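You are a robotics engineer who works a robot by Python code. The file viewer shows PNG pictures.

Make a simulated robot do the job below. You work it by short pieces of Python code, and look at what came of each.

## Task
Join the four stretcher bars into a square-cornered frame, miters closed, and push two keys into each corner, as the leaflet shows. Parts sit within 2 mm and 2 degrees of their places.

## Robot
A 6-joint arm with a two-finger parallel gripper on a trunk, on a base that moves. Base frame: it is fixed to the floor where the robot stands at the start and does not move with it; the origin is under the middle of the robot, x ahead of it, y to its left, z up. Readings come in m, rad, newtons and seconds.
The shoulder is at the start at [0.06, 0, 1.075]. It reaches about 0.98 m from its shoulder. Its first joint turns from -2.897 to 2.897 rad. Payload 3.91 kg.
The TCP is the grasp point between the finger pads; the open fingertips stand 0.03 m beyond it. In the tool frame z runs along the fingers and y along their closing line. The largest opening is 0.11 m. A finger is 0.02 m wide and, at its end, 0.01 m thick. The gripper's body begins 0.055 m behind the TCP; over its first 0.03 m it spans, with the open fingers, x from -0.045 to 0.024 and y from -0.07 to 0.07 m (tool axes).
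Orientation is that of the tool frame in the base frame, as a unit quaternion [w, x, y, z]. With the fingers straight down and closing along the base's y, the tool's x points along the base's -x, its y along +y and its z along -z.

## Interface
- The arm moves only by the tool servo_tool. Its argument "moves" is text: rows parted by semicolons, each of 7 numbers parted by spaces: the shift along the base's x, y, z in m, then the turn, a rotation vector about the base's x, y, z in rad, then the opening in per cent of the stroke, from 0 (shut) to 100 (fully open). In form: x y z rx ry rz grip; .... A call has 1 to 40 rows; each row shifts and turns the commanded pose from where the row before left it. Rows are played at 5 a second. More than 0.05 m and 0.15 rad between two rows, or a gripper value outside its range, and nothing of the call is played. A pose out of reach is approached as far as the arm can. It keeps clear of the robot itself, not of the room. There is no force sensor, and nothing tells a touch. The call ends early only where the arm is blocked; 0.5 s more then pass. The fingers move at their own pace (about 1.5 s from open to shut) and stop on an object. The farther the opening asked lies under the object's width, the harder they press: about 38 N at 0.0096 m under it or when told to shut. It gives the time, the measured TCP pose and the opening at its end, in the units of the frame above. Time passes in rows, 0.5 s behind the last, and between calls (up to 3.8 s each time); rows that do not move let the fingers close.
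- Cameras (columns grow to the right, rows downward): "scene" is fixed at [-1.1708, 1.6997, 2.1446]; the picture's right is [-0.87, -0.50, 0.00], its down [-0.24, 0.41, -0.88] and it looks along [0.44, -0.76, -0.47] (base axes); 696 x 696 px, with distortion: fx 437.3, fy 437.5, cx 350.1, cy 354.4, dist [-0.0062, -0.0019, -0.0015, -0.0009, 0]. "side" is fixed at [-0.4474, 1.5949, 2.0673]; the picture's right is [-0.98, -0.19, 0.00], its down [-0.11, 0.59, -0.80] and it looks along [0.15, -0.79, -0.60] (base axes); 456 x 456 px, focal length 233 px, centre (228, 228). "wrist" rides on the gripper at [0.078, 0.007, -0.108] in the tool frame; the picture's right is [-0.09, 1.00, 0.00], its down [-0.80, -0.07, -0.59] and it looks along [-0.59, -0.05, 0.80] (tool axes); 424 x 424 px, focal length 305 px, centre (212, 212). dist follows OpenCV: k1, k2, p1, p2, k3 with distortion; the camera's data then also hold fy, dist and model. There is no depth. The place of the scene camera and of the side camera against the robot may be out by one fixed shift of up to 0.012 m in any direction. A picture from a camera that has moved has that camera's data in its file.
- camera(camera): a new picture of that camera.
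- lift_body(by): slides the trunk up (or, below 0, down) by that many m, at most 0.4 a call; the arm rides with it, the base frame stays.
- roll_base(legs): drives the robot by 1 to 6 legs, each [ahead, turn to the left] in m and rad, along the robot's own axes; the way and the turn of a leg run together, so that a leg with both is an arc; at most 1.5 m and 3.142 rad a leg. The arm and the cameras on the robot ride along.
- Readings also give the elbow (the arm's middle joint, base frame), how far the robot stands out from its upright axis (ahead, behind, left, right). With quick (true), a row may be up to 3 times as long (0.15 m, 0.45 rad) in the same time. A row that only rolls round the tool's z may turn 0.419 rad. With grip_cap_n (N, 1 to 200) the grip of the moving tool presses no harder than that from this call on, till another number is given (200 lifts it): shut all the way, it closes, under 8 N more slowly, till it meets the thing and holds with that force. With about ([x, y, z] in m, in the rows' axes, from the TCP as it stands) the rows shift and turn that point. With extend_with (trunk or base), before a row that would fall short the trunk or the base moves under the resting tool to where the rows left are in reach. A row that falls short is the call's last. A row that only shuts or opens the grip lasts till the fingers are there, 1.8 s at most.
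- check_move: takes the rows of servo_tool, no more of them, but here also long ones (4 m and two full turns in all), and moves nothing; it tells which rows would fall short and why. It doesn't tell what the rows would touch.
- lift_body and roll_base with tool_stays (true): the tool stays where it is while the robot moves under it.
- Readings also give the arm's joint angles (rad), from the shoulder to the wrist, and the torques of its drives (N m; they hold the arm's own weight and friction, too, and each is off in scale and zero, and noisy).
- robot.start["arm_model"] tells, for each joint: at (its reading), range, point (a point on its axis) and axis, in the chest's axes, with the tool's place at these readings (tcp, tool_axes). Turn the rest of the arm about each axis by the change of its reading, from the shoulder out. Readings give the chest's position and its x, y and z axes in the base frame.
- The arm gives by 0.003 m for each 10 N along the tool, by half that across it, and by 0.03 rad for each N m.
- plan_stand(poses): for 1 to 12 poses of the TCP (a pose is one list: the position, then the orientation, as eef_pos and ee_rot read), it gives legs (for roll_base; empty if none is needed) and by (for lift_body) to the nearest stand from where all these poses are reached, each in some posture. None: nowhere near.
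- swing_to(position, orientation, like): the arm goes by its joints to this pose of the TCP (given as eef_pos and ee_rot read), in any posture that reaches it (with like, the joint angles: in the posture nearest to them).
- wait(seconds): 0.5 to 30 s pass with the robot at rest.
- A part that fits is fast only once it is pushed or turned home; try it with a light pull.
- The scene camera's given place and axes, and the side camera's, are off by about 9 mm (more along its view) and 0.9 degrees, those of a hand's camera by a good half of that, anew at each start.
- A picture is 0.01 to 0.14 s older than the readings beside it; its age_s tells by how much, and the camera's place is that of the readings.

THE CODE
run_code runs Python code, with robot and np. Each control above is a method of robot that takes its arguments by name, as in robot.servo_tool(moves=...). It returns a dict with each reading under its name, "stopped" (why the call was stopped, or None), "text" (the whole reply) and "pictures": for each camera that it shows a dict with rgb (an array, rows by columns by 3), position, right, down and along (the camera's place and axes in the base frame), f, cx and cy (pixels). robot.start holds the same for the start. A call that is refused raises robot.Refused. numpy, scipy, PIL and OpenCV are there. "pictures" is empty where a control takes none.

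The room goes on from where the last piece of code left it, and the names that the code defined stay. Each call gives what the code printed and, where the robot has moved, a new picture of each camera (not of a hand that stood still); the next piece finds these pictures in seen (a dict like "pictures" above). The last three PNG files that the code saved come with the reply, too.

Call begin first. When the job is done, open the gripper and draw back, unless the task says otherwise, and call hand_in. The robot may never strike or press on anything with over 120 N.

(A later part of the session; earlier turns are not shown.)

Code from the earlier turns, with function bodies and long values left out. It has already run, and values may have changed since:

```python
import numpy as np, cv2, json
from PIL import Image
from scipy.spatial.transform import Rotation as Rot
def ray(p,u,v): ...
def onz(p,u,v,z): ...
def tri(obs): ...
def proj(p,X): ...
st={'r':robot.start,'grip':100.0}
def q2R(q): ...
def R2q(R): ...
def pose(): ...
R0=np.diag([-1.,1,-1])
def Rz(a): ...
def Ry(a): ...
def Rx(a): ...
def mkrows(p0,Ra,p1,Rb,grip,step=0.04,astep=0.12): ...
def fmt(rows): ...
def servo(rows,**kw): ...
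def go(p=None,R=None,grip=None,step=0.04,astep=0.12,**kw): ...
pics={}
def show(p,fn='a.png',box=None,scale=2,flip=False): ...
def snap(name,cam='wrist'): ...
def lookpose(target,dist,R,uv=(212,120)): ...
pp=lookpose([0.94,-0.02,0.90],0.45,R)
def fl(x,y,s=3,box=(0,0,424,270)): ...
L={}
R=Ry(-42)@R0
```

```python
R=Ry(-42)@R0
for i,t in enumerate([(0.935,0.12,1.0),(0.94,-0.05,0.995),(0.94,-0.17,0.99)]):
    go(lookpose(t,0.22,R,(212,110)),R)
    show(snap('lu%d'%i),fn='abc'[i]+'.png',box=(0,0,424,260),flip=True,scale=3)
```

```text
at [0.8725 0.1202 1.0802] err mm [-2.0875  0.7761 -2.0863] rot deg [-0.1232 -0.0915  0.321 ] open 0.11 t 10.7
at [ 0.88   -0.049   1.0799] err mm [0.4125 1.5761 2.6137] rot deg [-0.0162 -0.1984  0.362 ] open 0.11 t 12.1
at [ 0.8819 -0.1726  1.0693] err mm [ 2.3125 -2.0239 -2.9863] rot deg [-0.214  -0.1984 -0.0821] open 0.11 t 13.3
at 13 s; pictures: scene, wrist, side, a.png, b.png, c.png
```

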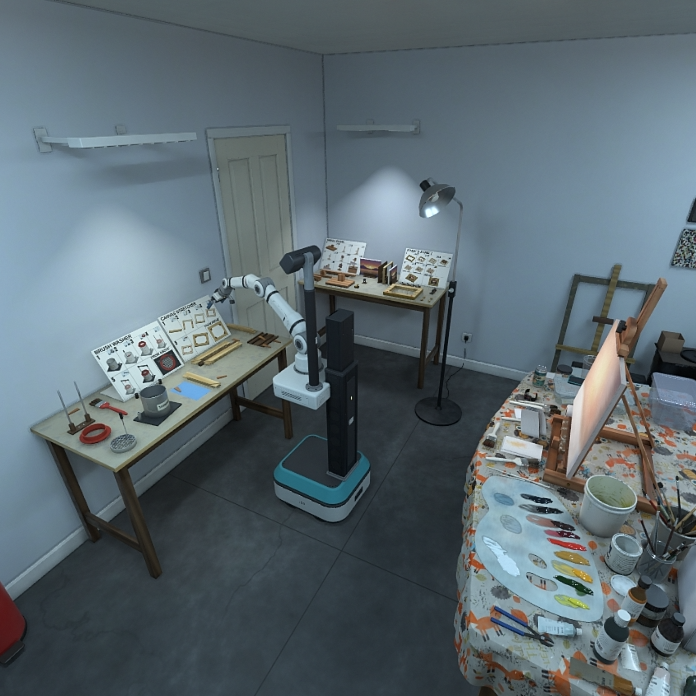

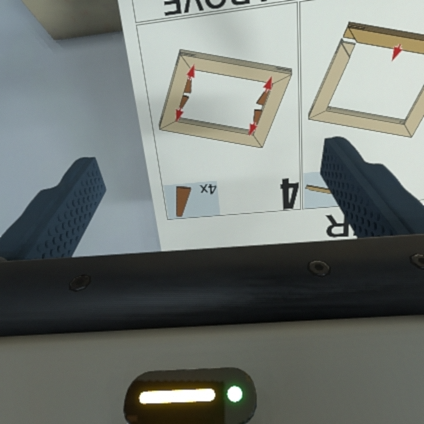

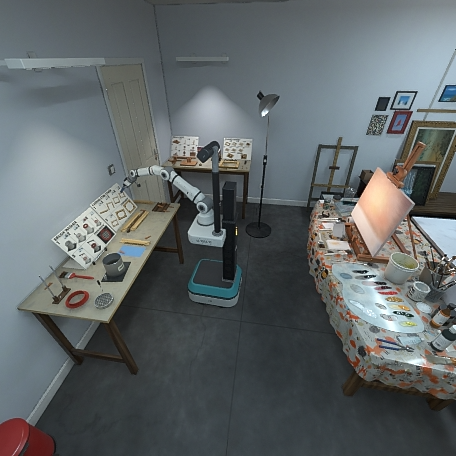

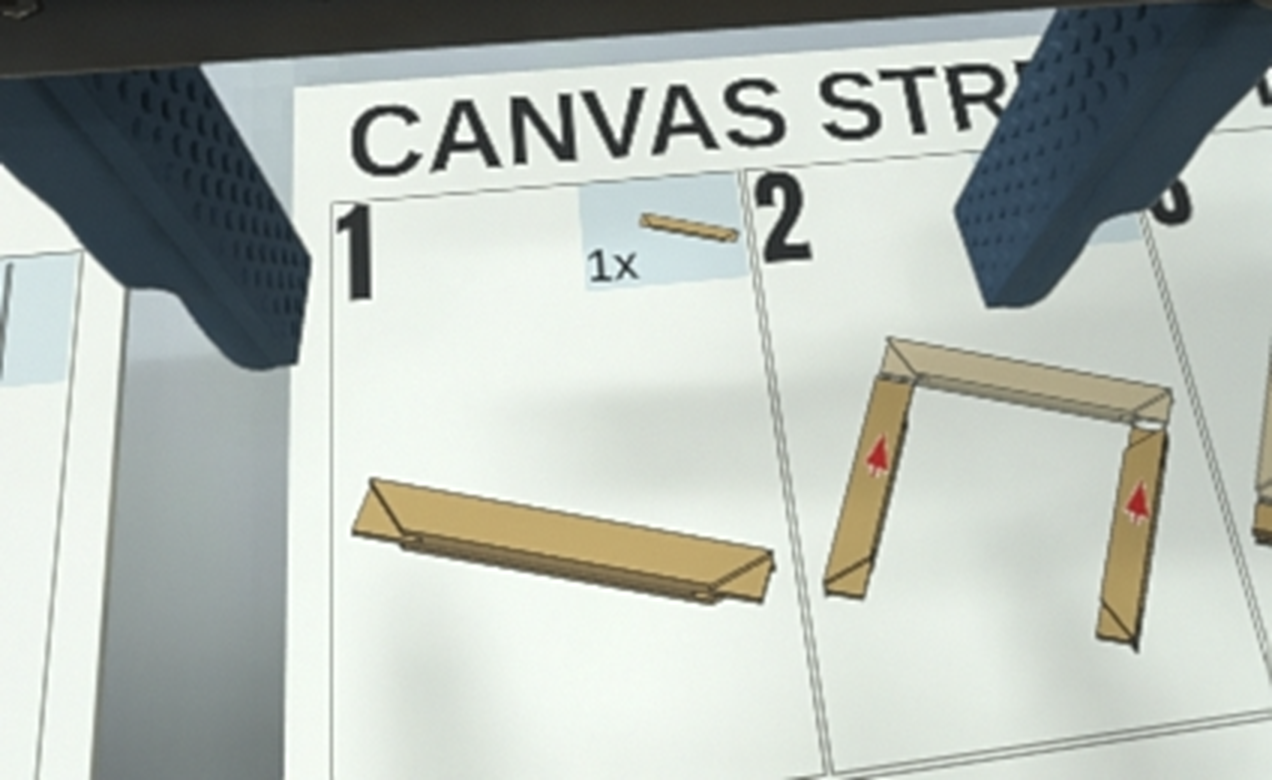

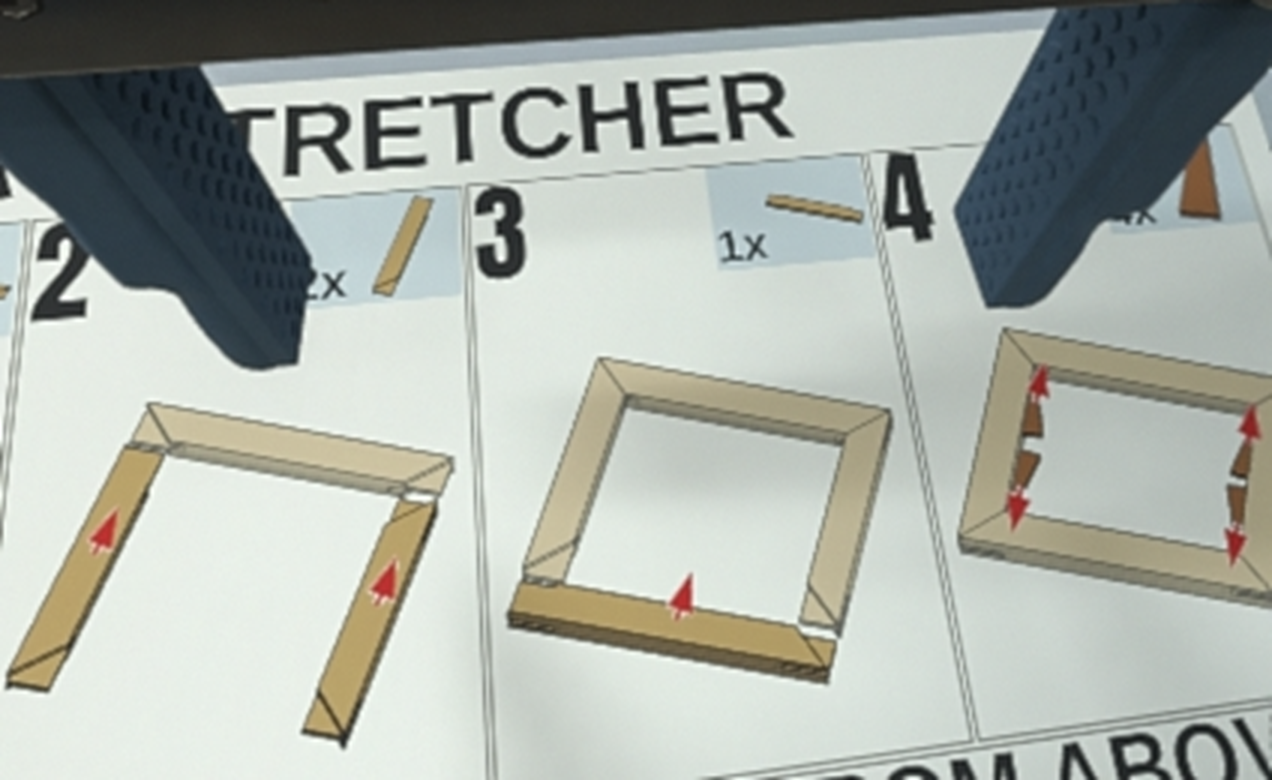

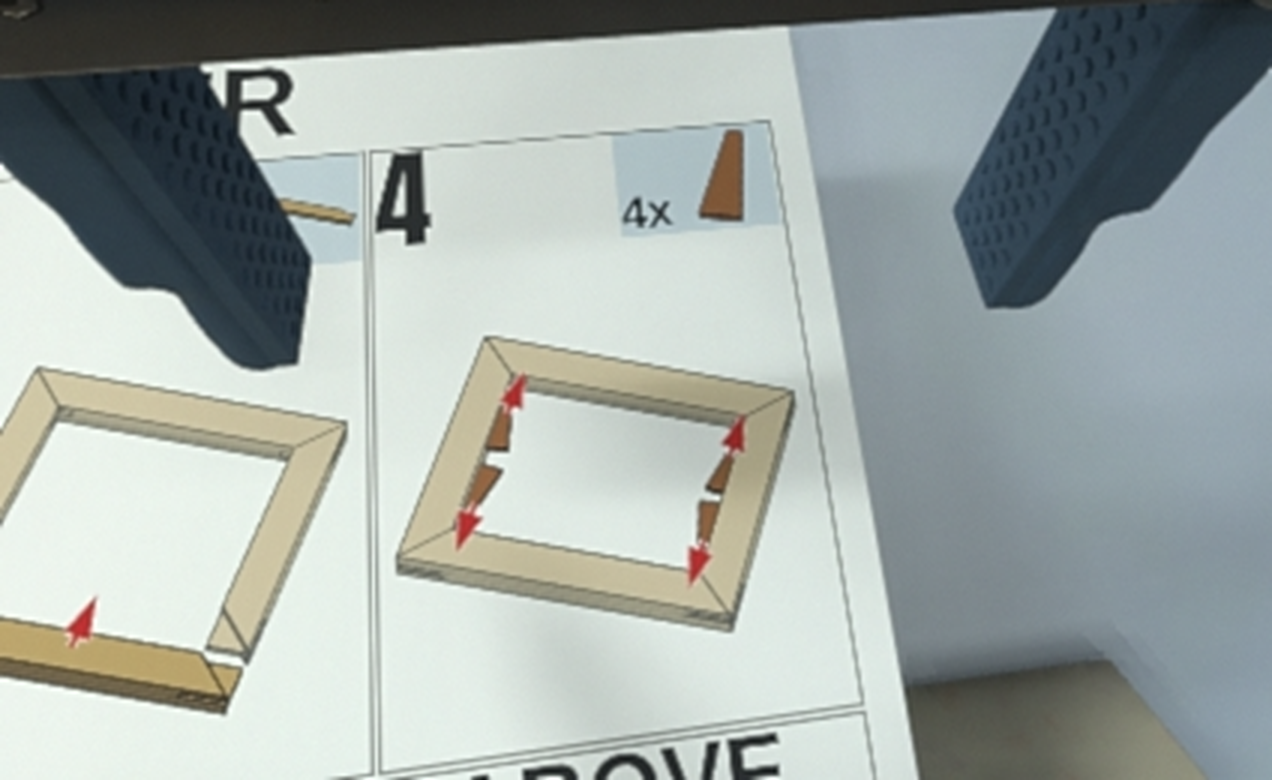

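```python
go([0.75,-0.17,1.15],Ry(-20)@R0)
R=Ry(12)@R0
for i,t in enumerate([(0.80,-0.33,0.81),(0.58,-0.30,0.81),(0.58,0.0,0.81),(0.76,0.0,0.81),(0.72,0.3,0.81),(0.56,0.3,0.81)]):
    go(lookpose(t,0.42,R,(212,110)),R)
    snap('s%d'%i)
# mask of the gripper in the wrist picture (open)
MASK=np.ones((424,424),np.uint8)
cv2.fillPoly(MASK,[np.array([(0,228),(38,185),(58,178),(76,152),(100,152),(110,188),(74,254),(352,234),(316,172),(322,133),(346,133),(368,158),(386,160),(424,198),(424,424),(0,424)])],0)
def ortho(p,xr,yr,z,res=0.001,mask=True):
    xs=np.arange(xr[1],xr[0],-res);ys=np.arange(yr[1],yr[0],-res)
    X,Y=np.meshgrid(xs,ys,indexing='ij')
    uv=proj(p,np.stack([X.ravel(),Y.ravel(),np.full(X.size,z)],1)).astype(np.float32)
    mu=uv[:,0].reshape(X.shape)-PXO;mv=uv[:,1].reshape(X.shape)-PXO
    im=cv2.remap(p['rgb'],mu,mv,cv2.INTER_CUBIC)
    m=cv2.remap(MASK if p['rgb'].shape[0]==424 else np.ones(p['rgb'].shape[:2],np.uint8),mu,mv,cv2.INTER_NEAREST)
    return im,m
PXO=0.5
def grid(im,xr,yr,res,d=0.05,lab=True,alpha=0.35):
    im=im.copy();o=im.copy()
    for x in np.arange(np.ceil(xr[0]/d)*d,xr[1],d):
        r=int(round((xr[1]-x)/res));cv2.line(o,(0,r),(im.shape[1],r),(0,255,255),1)
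    for y in np.arange(np.ceil(yr[0]/d)*d,yr[1],d):
        c=int(round((yr[1]-y)/res));cv2.line(o,(c,0),(c,im.shape[0]),(0,255,255),1)
    im=cv2.addWeighted(im,1-alpha,o,alpha,0)
    for x in np.arange(np.ceil(xr[0]/d)*d,xr[1],d):
        r=int(round((xr[1]-x)/res));cv2.putText(im,'%.3f'%x,(0,r-2),0,0.4,(255,0,0),1)
    for y in np.arange(np.ceil(yr[0]/d)*d,yr[1],d):
        c=int(round((yr[1]-y)/res));cv2.putText(im,'%.3f'%y,(c+2,12),0,0.4,(255,0,0),1)
    return im
def mosaic(names,xr,yr,z,res=0.001,d=0.05,fn='a.png'):
    best=None
    for n in names:
        p=pics[n];im,m=ortho(p,xr,yr,z,res)
        xs=np.arange(xr[1],xr[0],-res);ys=np.arange(yr[1],yr[0],-res);X,Y=np.meshgrid(xs,ys,indexing='ij')
        dist=np.hypot(X-p['position'][0]-0.05,Y-p['position'][1])+(m==0)*10
        if best is None: best=dist;out=im*m[...,None]
        else:
            k=dist<best;out[k]=(im*m[...,None])[k];best=np.minimum(best,dist)
    Image.fromarray(grid(out,xr,yr,res,d)).save(fn)
    return out
mosaic(['s%d'%i for i in range(6)],(0.38,1.02),(-0.5,0.6),0.812,0.0008);
```

```text
at [ 0.7478 -0.1695  1.1504] err mm [-2.2  0.5  0.4] rot deg [-0.093   0.4157 -0.1328] open 0.11 t 14.6
at [ 0.7737 -0.2338  1.1329] err mm [-37.1389  91.2729  26.7547] rot deg [  0.0904 -18.9954  -0.241 ] open 0.11 t 16.2
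at [ 0.5907 -0.2961  1.1052] err mm [-0.1389 -1.0271 -0.9453] rot deg [-0.0239 -0.0659 -0.2278] open 0.11 t 18.0
at [0.5903 0.006  1.1074] err mm [-0.5389  1.0729  1.2547] rot deg [-0.534   0.288   0.4019] open 0.11 t 20.1
at [0.7558 0.0049 1.1034] err mm [-15.0389  -0.0271  -2.7453] rot deg [ 0.3421  0.06   -0.036 ] open 0.11 t 21.7
at [0.7489 0.1072 1.106 ] err mm [  18.0611 -197.7271   -0.1453] rot deg [ 0.228  0.174 -0.024] open 0.11 t 22.9
at [0.5705 0.3031 1.1034] err mm [-0.3389 -1.8271 -2.7453] rot deg [ 0.09   -0.0659 -0.2398] open 0.11 t 25.0
at 25 s; pictures: scene, wrist, side, a.png
```

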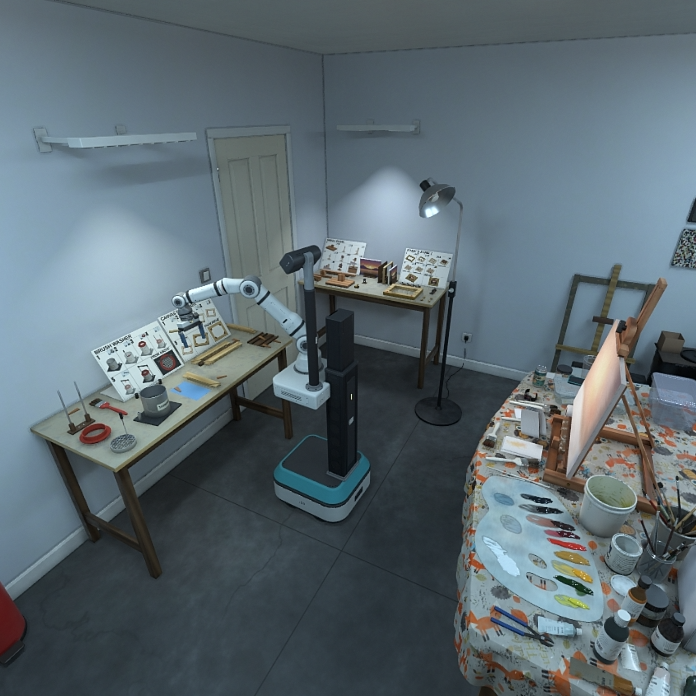

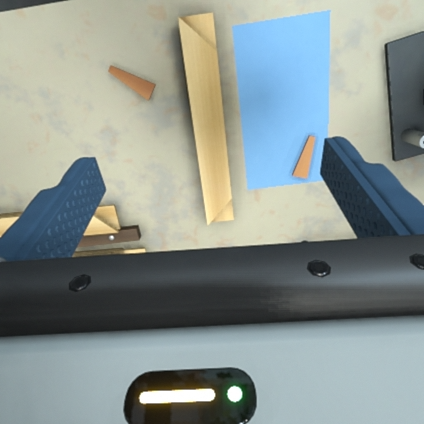

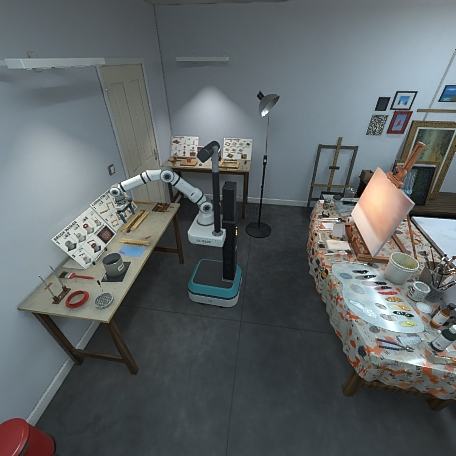

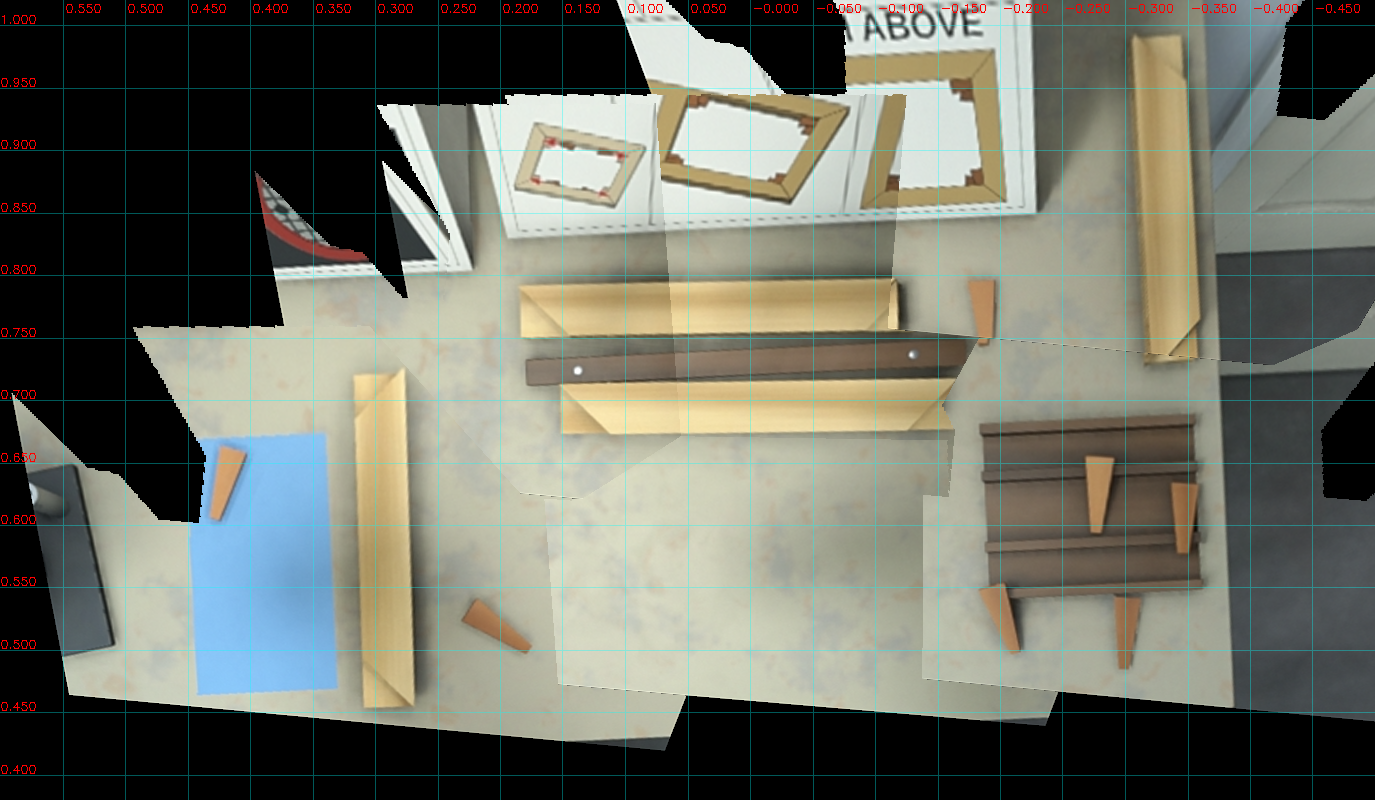

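```python
Image.fromarray(seen['scene']['rgb']).crop((20,360,160,480)).resize((1260,1080),Image.LANCZOS).save('a.png')
Image.fromarray(seen['side']['rgb']).crop((10,240,130,330)).resize((1200,900),Image.LANCZOS).save('b.png')
print(onz(seen['side'],48.5,286,0.812))
show(pics['s1'],'c.png',box=(0,0,424,260),flip=True,scale=3)
```

```text
[0.9389 0.8141 0.812 ]
at 25 s; pictures: a.png, b.png, c.png
```

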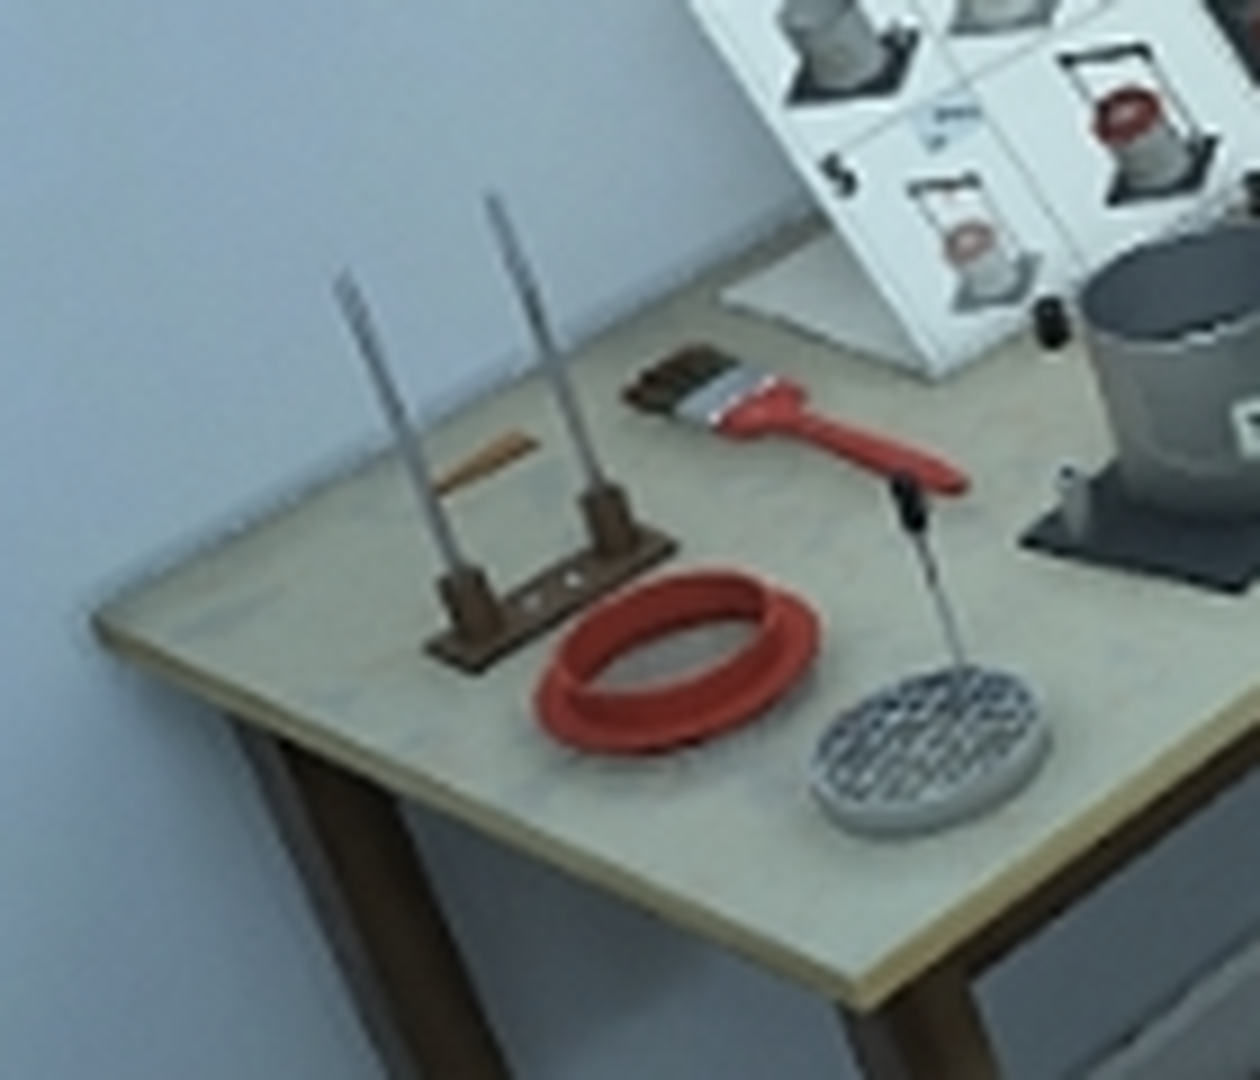

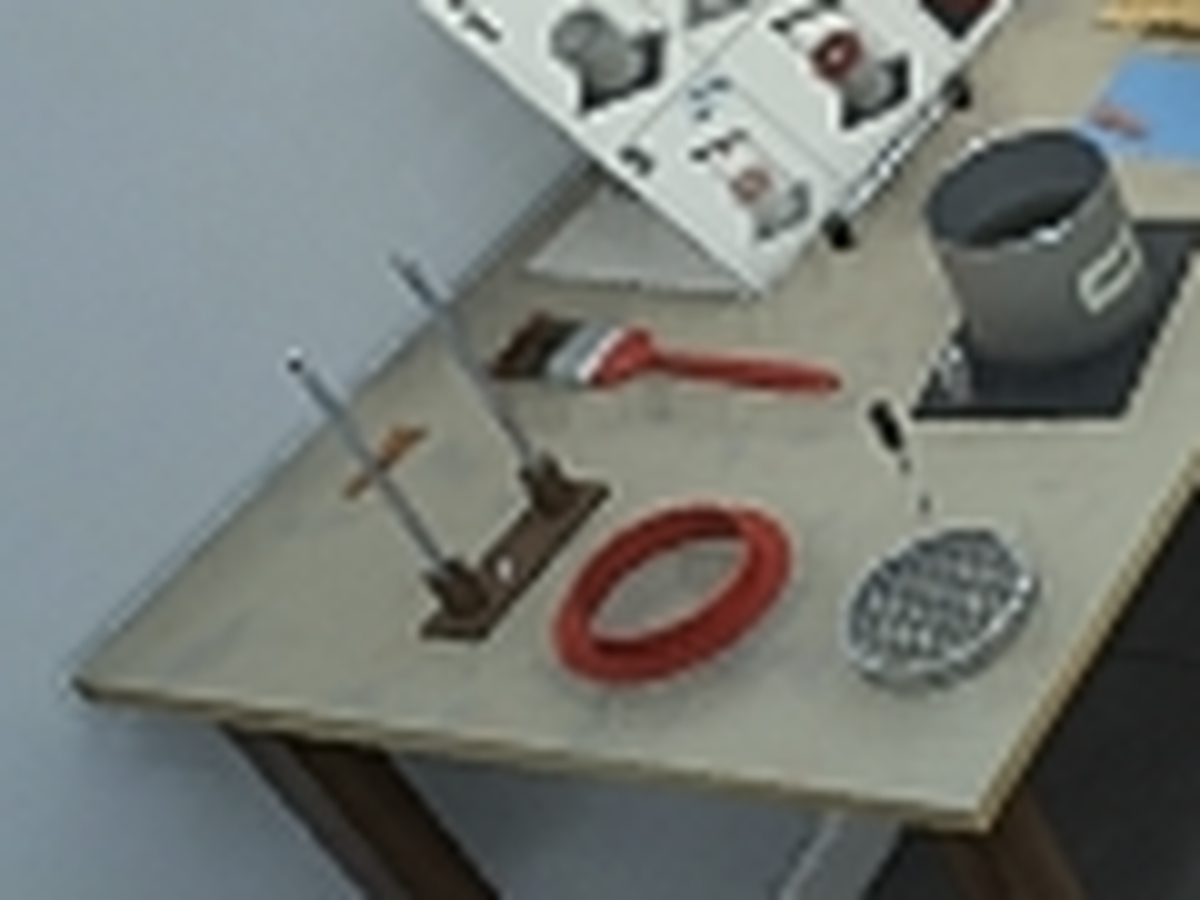

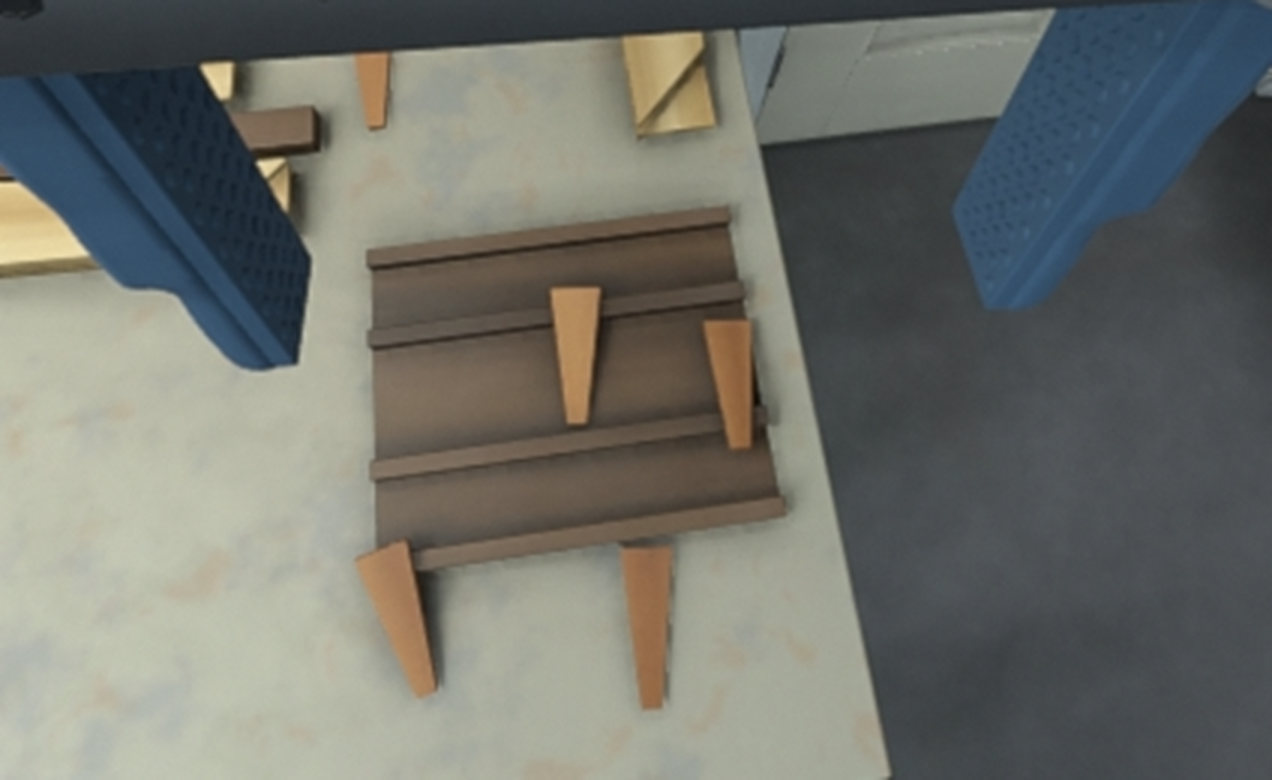

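```python
import time
r=robot.lift_body(by=-0.12); st['r']=r
print(r['text'])
r=go([0.55,0.0,1.0],R0)
print(r['text'])
for i in range(3):
    r=servo([[0,0,0,0,0,0,100]]); print(r['eef_pos'],r['ee_rot'],r['joint angles'],r['chest position'])
for d in (0.002,0.002,-0.002,-0.002,0.02,-0.02):
    r=servo([[d,0,0,0,0,0,100]]); print(d,r['eef_pos'],r['ee_rot'],r['joint angles'],r['chest position'])
```

```text
clock: 27.1
eef_pos: [0.5694, 0.3041, 0.9826]
ee_rot: [-0.105, 0.002, 0.994, 0.001]
opening: 0.11
joint angles: [-0.501, 0.627, 0.0, 1.243, 0.103, 1.456, 0.483]
joint torques: [-0.04, -26.18, -0.37, -8.71, 0.14, 0.14, -0.01]
elbow: [0.2906, 0.1256, 1.2585]
trunk travel left (down, up): [-0.38, 0.23]
robot x, y, heading: [0.0041, -0.0009, 0.001]
stands out: [0.672, 0.26, 0.373, 0.263]
chest position: [-0.0001, -0.0012, 0.955]
chest axes: [[1.0, 0.0001, -0.0002], [-0.0001, 1.0, -0.0001], [0.0002, 0.0001, 1.0]]
at [ 0.5522 -0.003   0.9993] err mm [ 2.2 -3.  -0.7] rot deg [ 0.2292 -0.2292  0.3438] open 0.11 t 29.1
clock: 29.1
eef_pos: [0.5522, -0.003, 0.9993]
ee_rot: [0.002, -0.003, 1.0, 0.002]
opening: 0.11
joint angles: [0.007, 0.265, 0.0, 1.759, 0.005, 1.11, -0.016]
joint torques: [-0.31, -18.3, -0.51, -9.37, -0.07, -0.03, 0.06]
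elbow: [0.1993, -0.0017, 1.3299]
joints allow a turn about the tool's z of: [2.967, -2.967]
trunk travel left (down, up): [-0.38, 0.23]
robot x, y, heading: [0.0041, -0.0009, 0.001]
stands out: [0.596, 0.26, 0.263, 0.263]
chest position: [-0.0002, -0.001, 0.955]
chest axes: [[1.0, 0.0001, -0.0001], [-0.0001, 1.0, -0.0004], [0.0001, 0.0004, 1.0]]
[0.5523, -0.0028, 0.9993] [0.002, -0.003, 1.0, 0.001] [0.005, 0.265, 0.0, 1.759, 0.002, 1.11, -0.012] [-0.0002, -0.0012, 0.955]
[0.5524, -0.0027, 0.9992] [0.002, -0.003, 1.0, 0.001] [0.005, 0.265, 0.0, 1.759, 0.002, 1.112, -0.012] [-0.0002, -0.0013, 0.955]
[0.5524, -0.0026, 0.9991] [0.002, -0.003, 1.0, 0.001] [0.005, 0.265, 0.0, 1.759, 0.002, 1.112, -0.01] [-0.0002, -0.0013, 0.955]
0.002 [0.5528, -0.0011, 0.9992] [0.002, -0.003, 1.0, 0.001] [0.003, 0.269, 0.0, 1.752, 0.002, 1.115, -0.009] [-0.0002, -0.0013, 0.955]
0.002 [0.554, -0.0005, 1.0] [0.002, -0.003, 1.0, 0.001] [0.002, 0.271, 0.0, 1.745, 0.002, 1.121, -0.009] [-0.0002, -0.0013, 0.955]
-0.002 [0.5537, -0.0006, 0.9989] [0.002, -0.003, 1.0, 0.001] [0.002, 0.265, 0.0, 1.752, 0.002, 1.117, -0.009] [-0.0003, -0.0013, 0.955]
-0.002 [0.5509, -0.0011, 0.9996] [0.002, -0.003, 1.0, 0.001] [0.002, 0.262, 0.0, 1.759, 0.002, 1.115, -0.009] [-0.0003, -0.0013, 0.955]
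0.02 [0.5727, 0.0001, 1.0006] [0.002, -0.003, 1.0, 0.001] [0.002, 0.307, 0.0, 1.689, 0.002, 1.14, -0.007] [-0.0001, -0.0013, 0.955]
-0.02 [0.5518, 0.0004, 1.0033] [0.003, -0.003, 1.0, 0.0] [0.003, 0.26, 0.0, 1.756, 0.002, 1.121, -0.009] [-0.0004, -0.0013, 0.955]
at 34 s; pictures: scene, wrist, side
```

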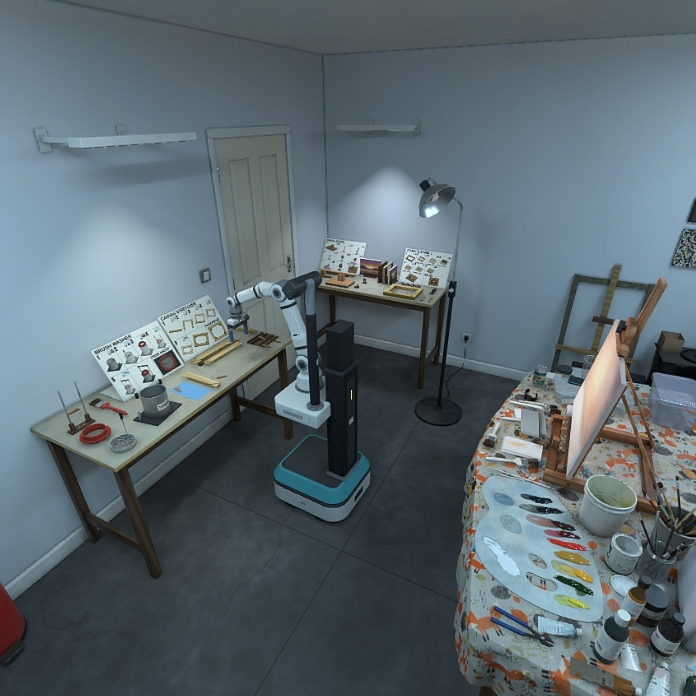

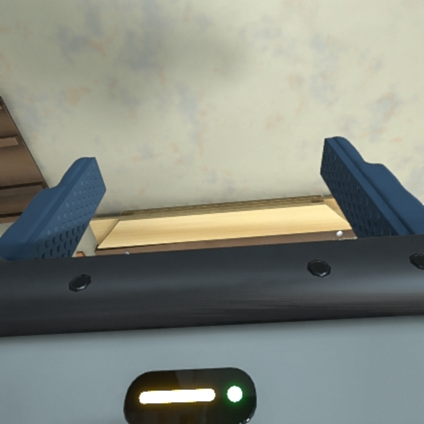

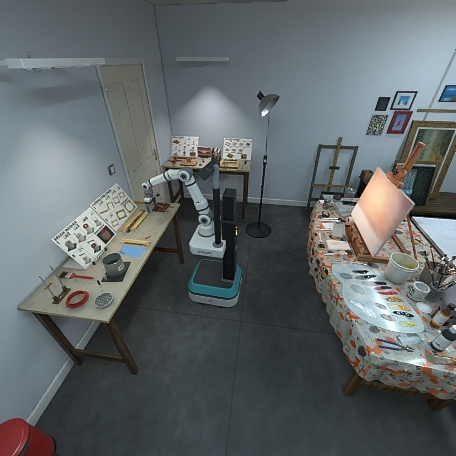

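```python
AM=robot.start['arm_model']
def FK(r):
    q=np.array(r['joint angles']);T=np.eye(4)
    for i in range(7):
        ax=np.array(AM['axis'][i]);
        if np.linalg.norm(ax)<0.5: continue
        ax=ax/np.linalg.norm(ax);pt=np.array(AM['point'][i])
        Rr=Rot.from_rotvec(ax*(q[i]-AM['at'][i])).as_matrix();M=np.eye(4);M[:3,:3]=Rr;M[:3,3]=pt-Rr@pt;T=T@M
    p=T[:3,:3]@np.array(AM['tcp'])+T[:3,3];R=T[:3,:3]@np.array(AM['tool_axes']).T
    C=np.array(r['chest axes']).T
    return C@p+np.array(r['chest position']),C@R
print(FK(st['r'])[0],st['r']['eef_pos'])
def sync(): st['cp'],st['cR']=pose()
st['cp']=np.array([0.5522,-0.0005,1.001]);st['cR']=pose()[1]
LOG=[]
def servo(rows,**kw):
    for i in range(0,len(rows),40):
        r=robot.servo_tool(moves=fmt(rows[i:i+40]),**kw); st['r']=r
        for w in rows[i:i+40]:
            st['cp']=st['cp']+np.array(w[:3]);st['cR']=Rot.from_rotvec(w[3:6]).as_matrix()@st['cR']
        st['grip']=rows[min(i+39,len(rows)-1)][6]
        first=r['text'].split('clock:')[0].strip()
        extra=[l for l in r['text'].split('\n') if l.split(':')[0] not in KN]
        if r['stopped'] or extra: print('NOTE',r['stopped'],extra)
        if r['stopped'] or np.linalg.norm(pose()[0]-st['cp'])>0.015:
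            print('!! off by',pose()[0]-st['cp']); sync(); st['bad']=True; break
    LOG.append((st['cp'].copy(),st['cR'].copy(),{k:v for k,v in r.items() if k not in('pictures','text')}))
    return r
KN=set(l.split(':')[0] for l in st['r']['text'].split('\n'))|{"joints allow a turn about the tool's z of"}
def go(p=None,R=None,grip=None,step=0.04,astep=0.12,quiet=False,hold=0,**kw):
    p0,Ra=st['cp'],st['cR']
    if p is None: p=p0
    if R is None: R=Ra
    if grip is None: grip=st['grip']
    st['bad']=False
    r=servo(mkrows(p0,Ra,p,R,grip,step,astep)+[[0]*6+[grip]]*hold,**kw)
    p1,Rb=pose()
    if not quiet: print('at',p1,'err mm',np.round((p1-np.array(p))*1000,1),'fk',np.round((FK(r)[0]-np.array(p))*1000,1),'rot',np.round(np.degrees(Rot.from_matrix(Rb@R.T).as_rotvec()),2),'open',r['opening'],'t',r['clock'])
    if st['bad']: raise RuntimeError('move fell short')
    return r
def snap(name,cam='wrist'):
    r=robot.camera(camera=cam); p=dict(r['pictures'][cam]); p['tcp'],p['R']=pose(); p['cp']=st['cp'].copy();p['cR']=st['cR'].copy();p['fk']=FK(st['r']);p['open']=st['r']['opening'];p['q']=st['r']['joint angles']; pics[name]=p; return p
R=Ry(-45)@R0
for i,t in enumerate([(0.675,0.125,0.82),(0.675,-0.135,0.82)]):
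    pp=lookpose(t,0.19,R,(212,40));print(pp)
    go(pp,R)
    show(snap('e%d'%i),fn='abc'[i]+'.png',box=(62,0,362,180),flip=True,scale=4.5)
```

```text
[ 0.5501 -0.0024  1.0019] [0.5518, 0.0004, 1.0033]
[0.6564 0.1205 0.9157]
at [0.6538 0.1216 0.9148] err mm [-2.6  1.1 -0.9] fk [-2.9 -0.2 -3.1] rot [ 0.09  0.23 -0.21] open 0.11 t 36.0
[ 0.6564 -0.1395  0.9157]
NOTE None ['out of reach, approached as far as the arm can: row 4 (row 4: joint 4 at its end (1 is at the shoulder); short by 0.033 m and 0.0 rad)']
!! off by [-0.0005  0.1443 -0.0019]
at [0.6559 0.0048 0.9138] err mm [ -0.5 144.3  -1.9] fk [ -2.2 143.5  -1.4] rot [-0.49  0.18 -0.33] open 0.11 t 37.4
Traceback (most recent call last):
  File "code13", line 47, in <module>
    go(pp,R)
    ~~^^^^^^
  File "code13", line 40, in go
    if st['bad']: raise RuntimeError('move fell short')
                  ^^^^^^^^^^^^^^^^^^^^^^^^^^^^^^^^^^^^^
RuntimeError: move fell short
at 37 s; pictures: scene, wrist, side, a.png
```

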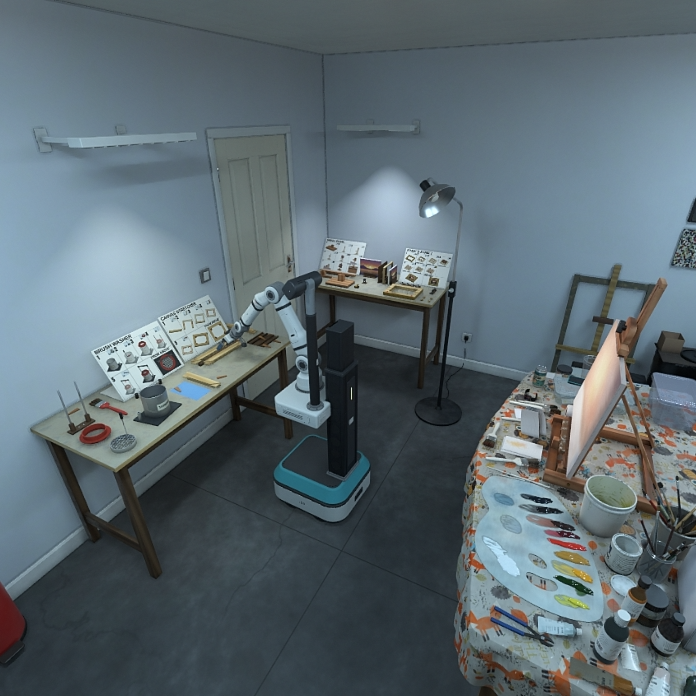

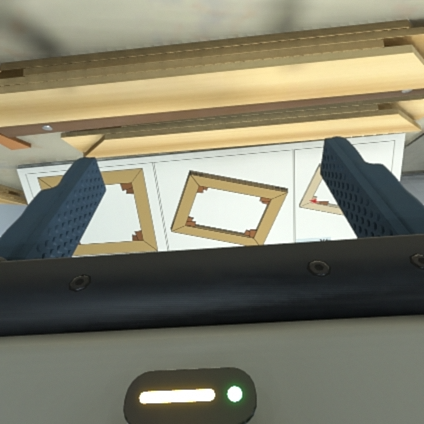

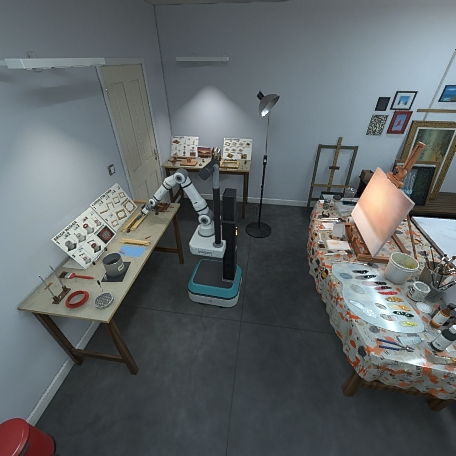

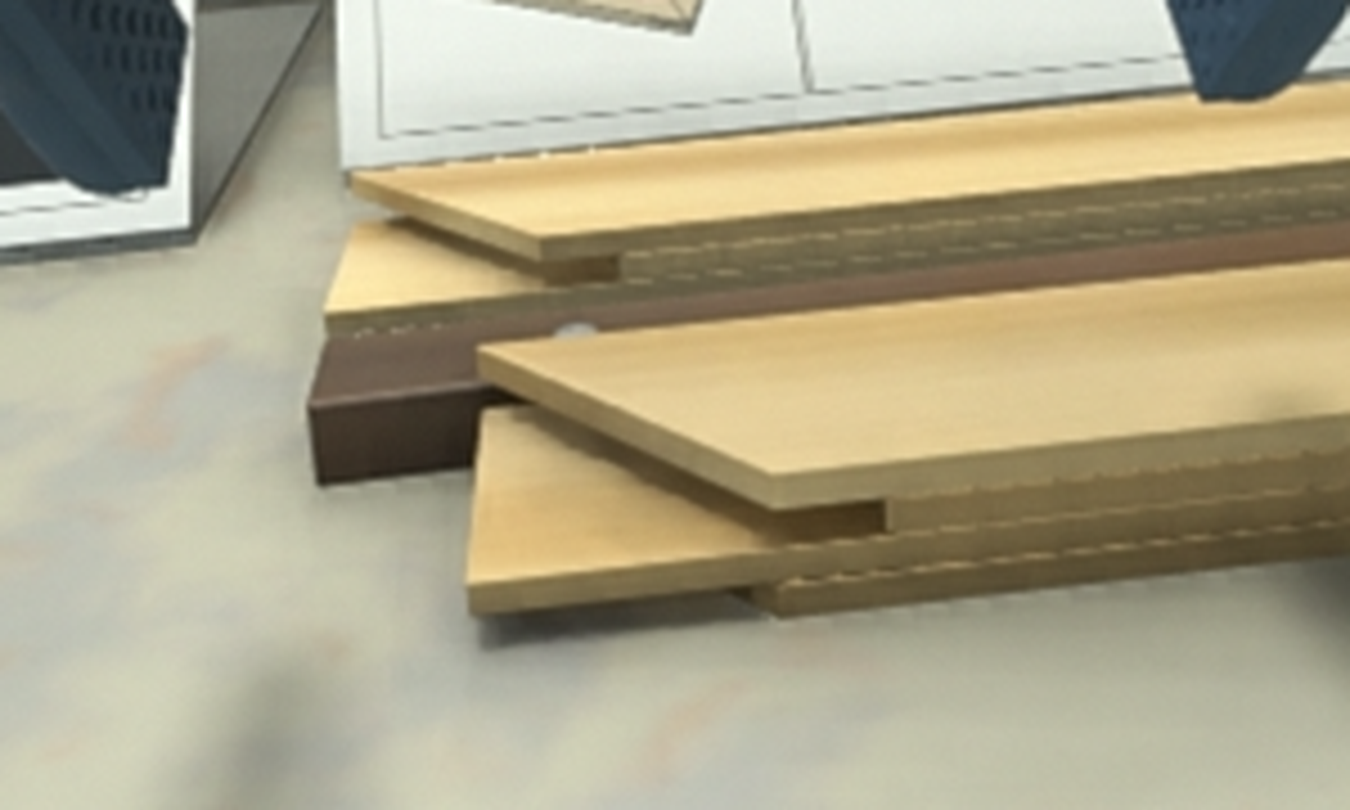

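```python
print(st['r']['joint angles'], pics['e0']['q'])
snap('e0b')
go([0.65,0.1,0.93],Ry(-45)@R0)
go([0.62,0.1,0.97],Ry(-5)@R0);print(st['r']['joint angles'])
go([0.62,-0.13,0.97],Ry(-5)@R0)
R=Ry(-45)@R0
go(lookpose((0.675,-0.135,0.82),0.19,R,(212,40)),R);print(st['r']['joint angles'])
show(snap('e1'),fn='a.png',box=(62,0,362,180),flip=True,scale=4.5)
```

```text
[-0.016, 0.368, 0.0, 2.059, -2.841, 0.07, 2.852] [-0.264, 0.4, 0.0, 2.011, -1.744, 0.187, 1.937]
at [0.6481 0.0992 0.9321] err mm [-1.9 -0.8  2.1] fk [-1.7 -2.2  2.5] rot [ 0.26  0.18 -0.02] open 0.11 t 38.5
at [0.6197 0.1005 0.9702] err mm [-0.3  0.5  0.2] fk [-0.3 -1.1  0.6] rot [ 0.13  0.07 -0.34] open 0.11 t 40.4
[-0.182, 0.433, 0.0, 1.59, -0.016, 1.033, 0.194]
at [ 0.6212 -0.1294  0.971 ] err mm [1.2 0.6 1. ] fk [ 0.3 -1.   0.2] rot [ 0.24 -0.04 -0.33] open 0.11 t 42.1
at [ 0.6578 -0.138   0.9144] err mm [ 1.4  1.5 -1.3] fk [ 0.7 -0.4  0.4] rot [ 0.09 -0.18 -0.21] open 0.11 t 43.9
[0.297, 0.41, 0.0, 1.986, 1.667, 0.209, -1.878]
at 44 s; pictures: scene, wrist, side, a.png
```

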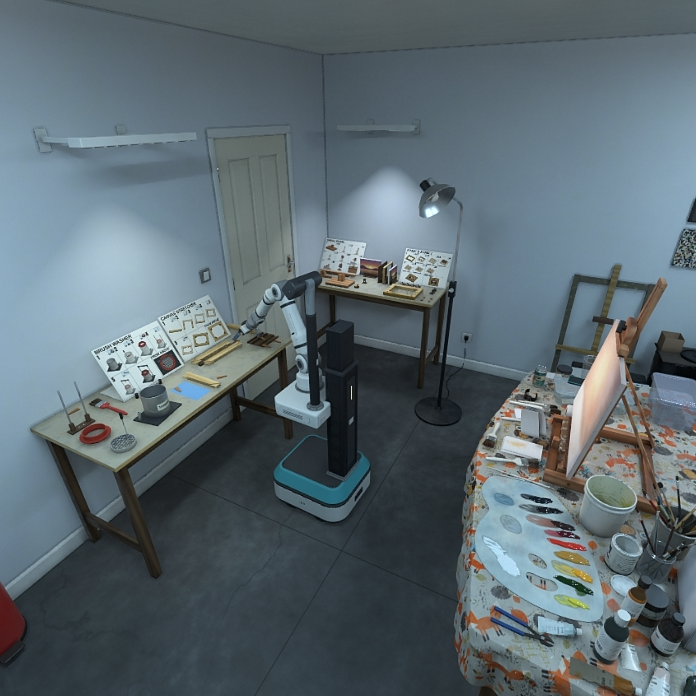

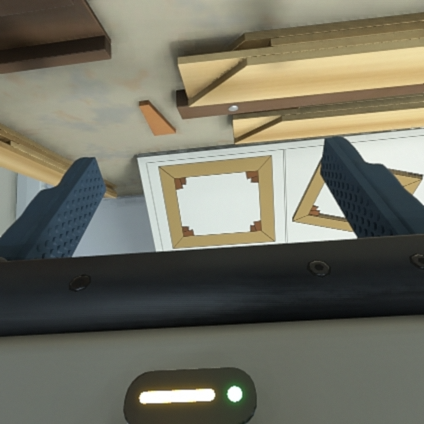

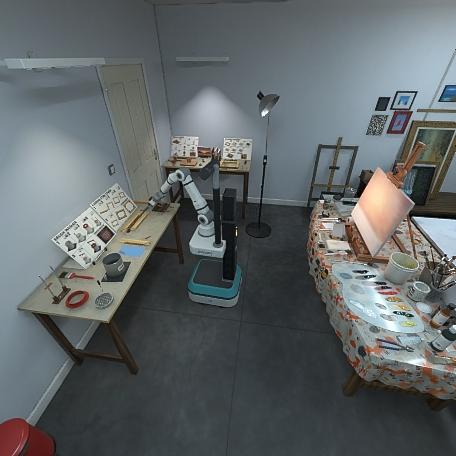

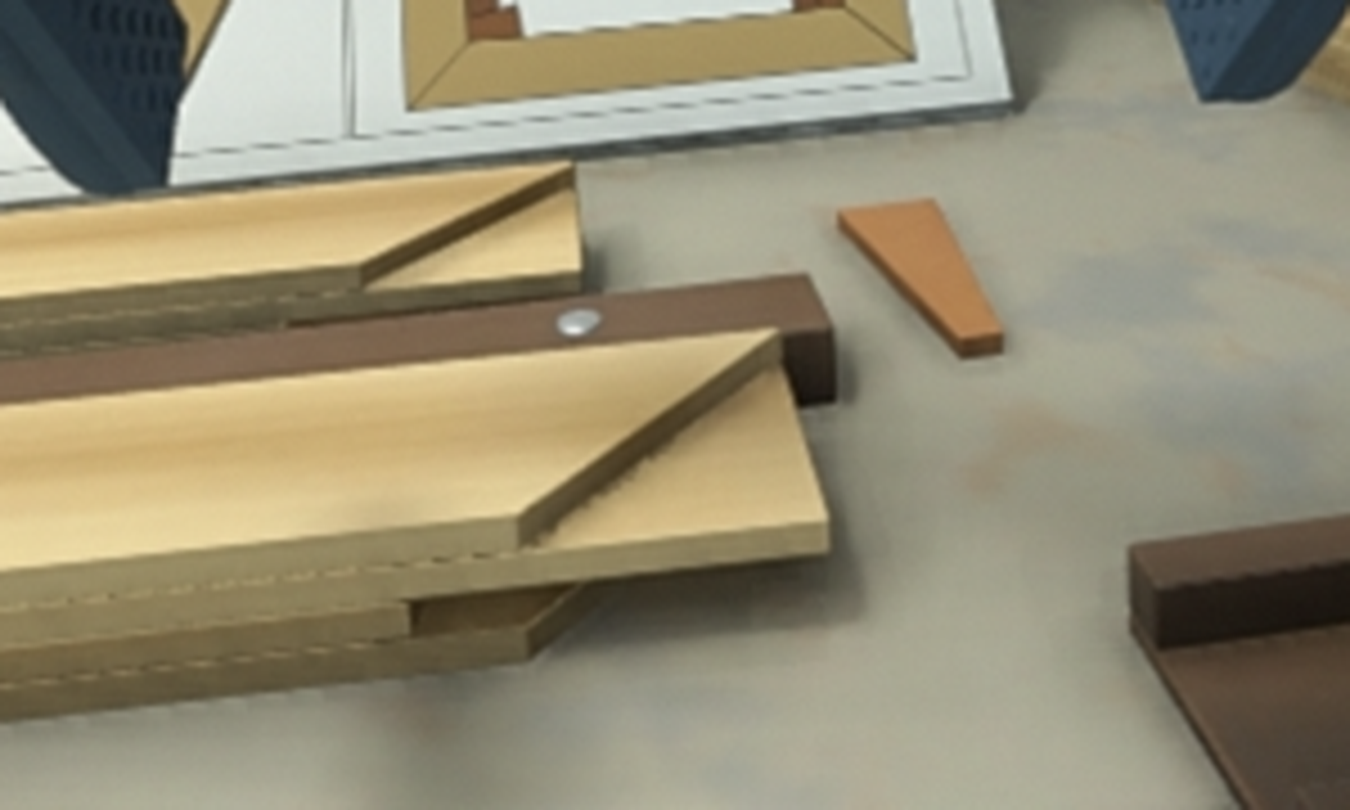

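```python
go([0.62,-0.13,0.97],Ry(-5)@R0,quiet=True)
cal=[]
k=0
for yaw,tilt,t,d in [(0,10,(0.68,-0.1),0.30),(0,10,(0.68,0.1),0.30),(0,10,(0.66,0.0),0.42),(0,-15,(0.70,0.0),0.32),(45,5,(0.66,0.05),0.32),(90,5,(0.66,0.08),0.30),(90,15,(0.64,-0.05),0.38),(90,-15,(0.64,0.15),0.34),(135,10,(0.62,0.0),0.34),(160,15,(0.62,0.0),0.34),(60,10,(0.60,0.2),0.34),(0,10,(0.58,0.22),0.30),(0,10,(0.56,0.0),0.28),(0,10,(0.58,-0.2),0.30),(-45,5,(0.66,-0.05),0.32),(-90,5,(0.66,-0.1),0.30),(-90,15,(0.64,0.05),0.38),(-90,-15,(0.64,-0.15),0.34),(-135,10,(0.62,0.0),0.34),(-160,15,(0.62,0.0),0.34),(-60,10,(0.62,0.0),0.30)]:
    R=Rz(yaw)@Ry(tilt)@R0
    pp=lookpose((*t,0.815),d,R,(212,110))
    assert pp[2]>0.95
    go(pp,R,hold=2)
    snap('c%d'%k);cal.append('c%d'%k);k+=1
def sheet(names,fn='a.png',cols=4,box=(0,0,424,250),scale=1):
    w,h=int((box[2]-box[0])*scale),int((box[3]-box[1])*scale)
    S=Image.new('RGB',(w*cols,h*((len(names)+cols-1)//cols)))
    for i,n in enumerate(names): S.paste(Image.fromarray(pics[n]['rgb']).crop(box).resize((w,h),Image.LANCZOS).rotate(180),((i%cols)*w,(i//cols)*h))
    S.save(fn)
sheet(cal)
```

```text
at [ 0.6986 -0.0992  0.9935] err mm [ 1.8 -0.8  1. ] fk [ 1.2 -3.1 -0.1] rot [-0.03  0.21 -0.34] open 0.11 t 47.1
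at [0.6963 0.1043 0.9918] err mm [-0.5  2.7 -0.7] fk [-0.7 -0.3 -1.1] rot [-0.03  0.21 -0.34] open 0.11 t 48.5
at [0.6604 0.0058 1.1128] err mm [-0.1  0.9  1.5] fk [-0.2 -1.5  2.8] rot [ 0.08  0.21 -0.35] open 0.11 t 50.0
at [0.6292 0.0009 0.9991] err mm [-0.2 -1.3 -0.7] fk [-0.8 -3.7 -1.1] rot [ 0.4   0.05 -0.41] open 0.11 t 51.2
at [0.6567 0.0497 1.0108] err mm [ 0.5  0.4 -2. ] fk [ 0.2 -0.7 -2.3] rot [-0.18  0.01 -0.39] open 0.11 t 53.3
at [0.6576 0.0804 0.9928] err mm [-0.8 -0.9 -0.5] fk [-0.2 -1.1 -0. ] rot [-0.27  0.07 -0.17] open 0.11 t 55.2
at [ 0.6381 -0.0199  1.0718] err mm [1.9 1.8 1.6] fk [2.2 0.4 0.8] rot [-0.19  0.04 -0.33] open 0.11 t 56.6
at [0.638  0.0684 1.0162] err mm [ 0.7 -0.1 -0.4] fk [ 0.3 -1.3 -0.6] rot [-0.14  0.11 -0.23] open 0.11 t 58.1
at [0.609  0.0066 1.0308] err mm [-1.   0.5 -1.3] fk [-0.9 -1.3 -1.4] rot [-0.35 -0.04 -0.01] open 0.11 t 60.4
at [0.5893 0.0097 1.0294] err mm [-1.4  1.9 -0.9] fk [-0.7  0.4 -1.5] rot [-0.12 -0.15 -0.45] open 0.11 t 61.6
at [0.6044 0.2129 1.0318] err mm [ 1.1  1.7 -0.3] fk [ 0.6 -0.5 -0.5] rot [ 0.06  0.22 -0.3 ] open 0.11 t 65.3
at [0.5967 0.2235 0.9923] err mm [-0.1  1.9 -0.2] fk [-1.1  1.2 -0.4] rot [-0.25  0.21 -0.21] open 0.11 t 67.6
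at [0.5796 0.0013 0.9707] err mm [ 0.1  0.2 -2. ] fk [-0.1 -0.8 -1.2] rot [-0.01  0.1  -0.11] open 0.11 t 69.7
at [ 0.5964 -0.1995  0.9919] err mm [-0.4 -1.1 -0.6] fk [-1.3 -3.2 -0.8] rot [ 0.1   0.1  -0.12] open 0.11 t 71.4
at [ 0.6585 -0.0449  1.0117] err mm [-0.8  1.3 -1.1] fk [-0.6 -0.1 -1.9] rot [-0.15 -0.09 -0.58] open 0.11 t 73.4
at [ 0.661  -0.0995  0.9944] err mm [-0.6  1.8  1.1] fk [-1.3 -0.1  0.2] rot [-0.06 -0.07 -0.25] open 0.11 t 75.5
at [0.6435 0.0232 1.0694] err mm [-0.3  1.5 -0.8] fk [-0.  -0.  -0.8] rot [-0.21 -0.14 -0.18] open 0.11 t 76.7
at [ 0.6408 -0.0694  1.0147] err mm [-1.9 -0.9 -1.9] fk [-2.1 -1.5 -2. ] rot [ 0.14 -0.27 -0.21] open 0.11 t 78.4
at [ 0.6131 -0.0082  1.0309] err mm [-0.8  1.8 -1.2] fk [-0.1  0.3 -2.5] rot [-0.04  0.05 -0.26] open 0.11 t 80.6
at [ 0.5917 -0.0125  1.0296] err mm [-0.8  0.4 -0.7] fk [-0.8  0.3 -0.4] rot [ 0.   -0.27 -0.27] open 0.11 t 82.0
at [ 0.6291 -0.0143  0.9913] err mm [-0.7 -0.6 -1.2] fk [-0.9 -2.  -1.3] rot [ 0.31 -0.23 -0.16] open 0.11 t 85.5
at 86 s; pictures: scene, wrist, side, a.png
```

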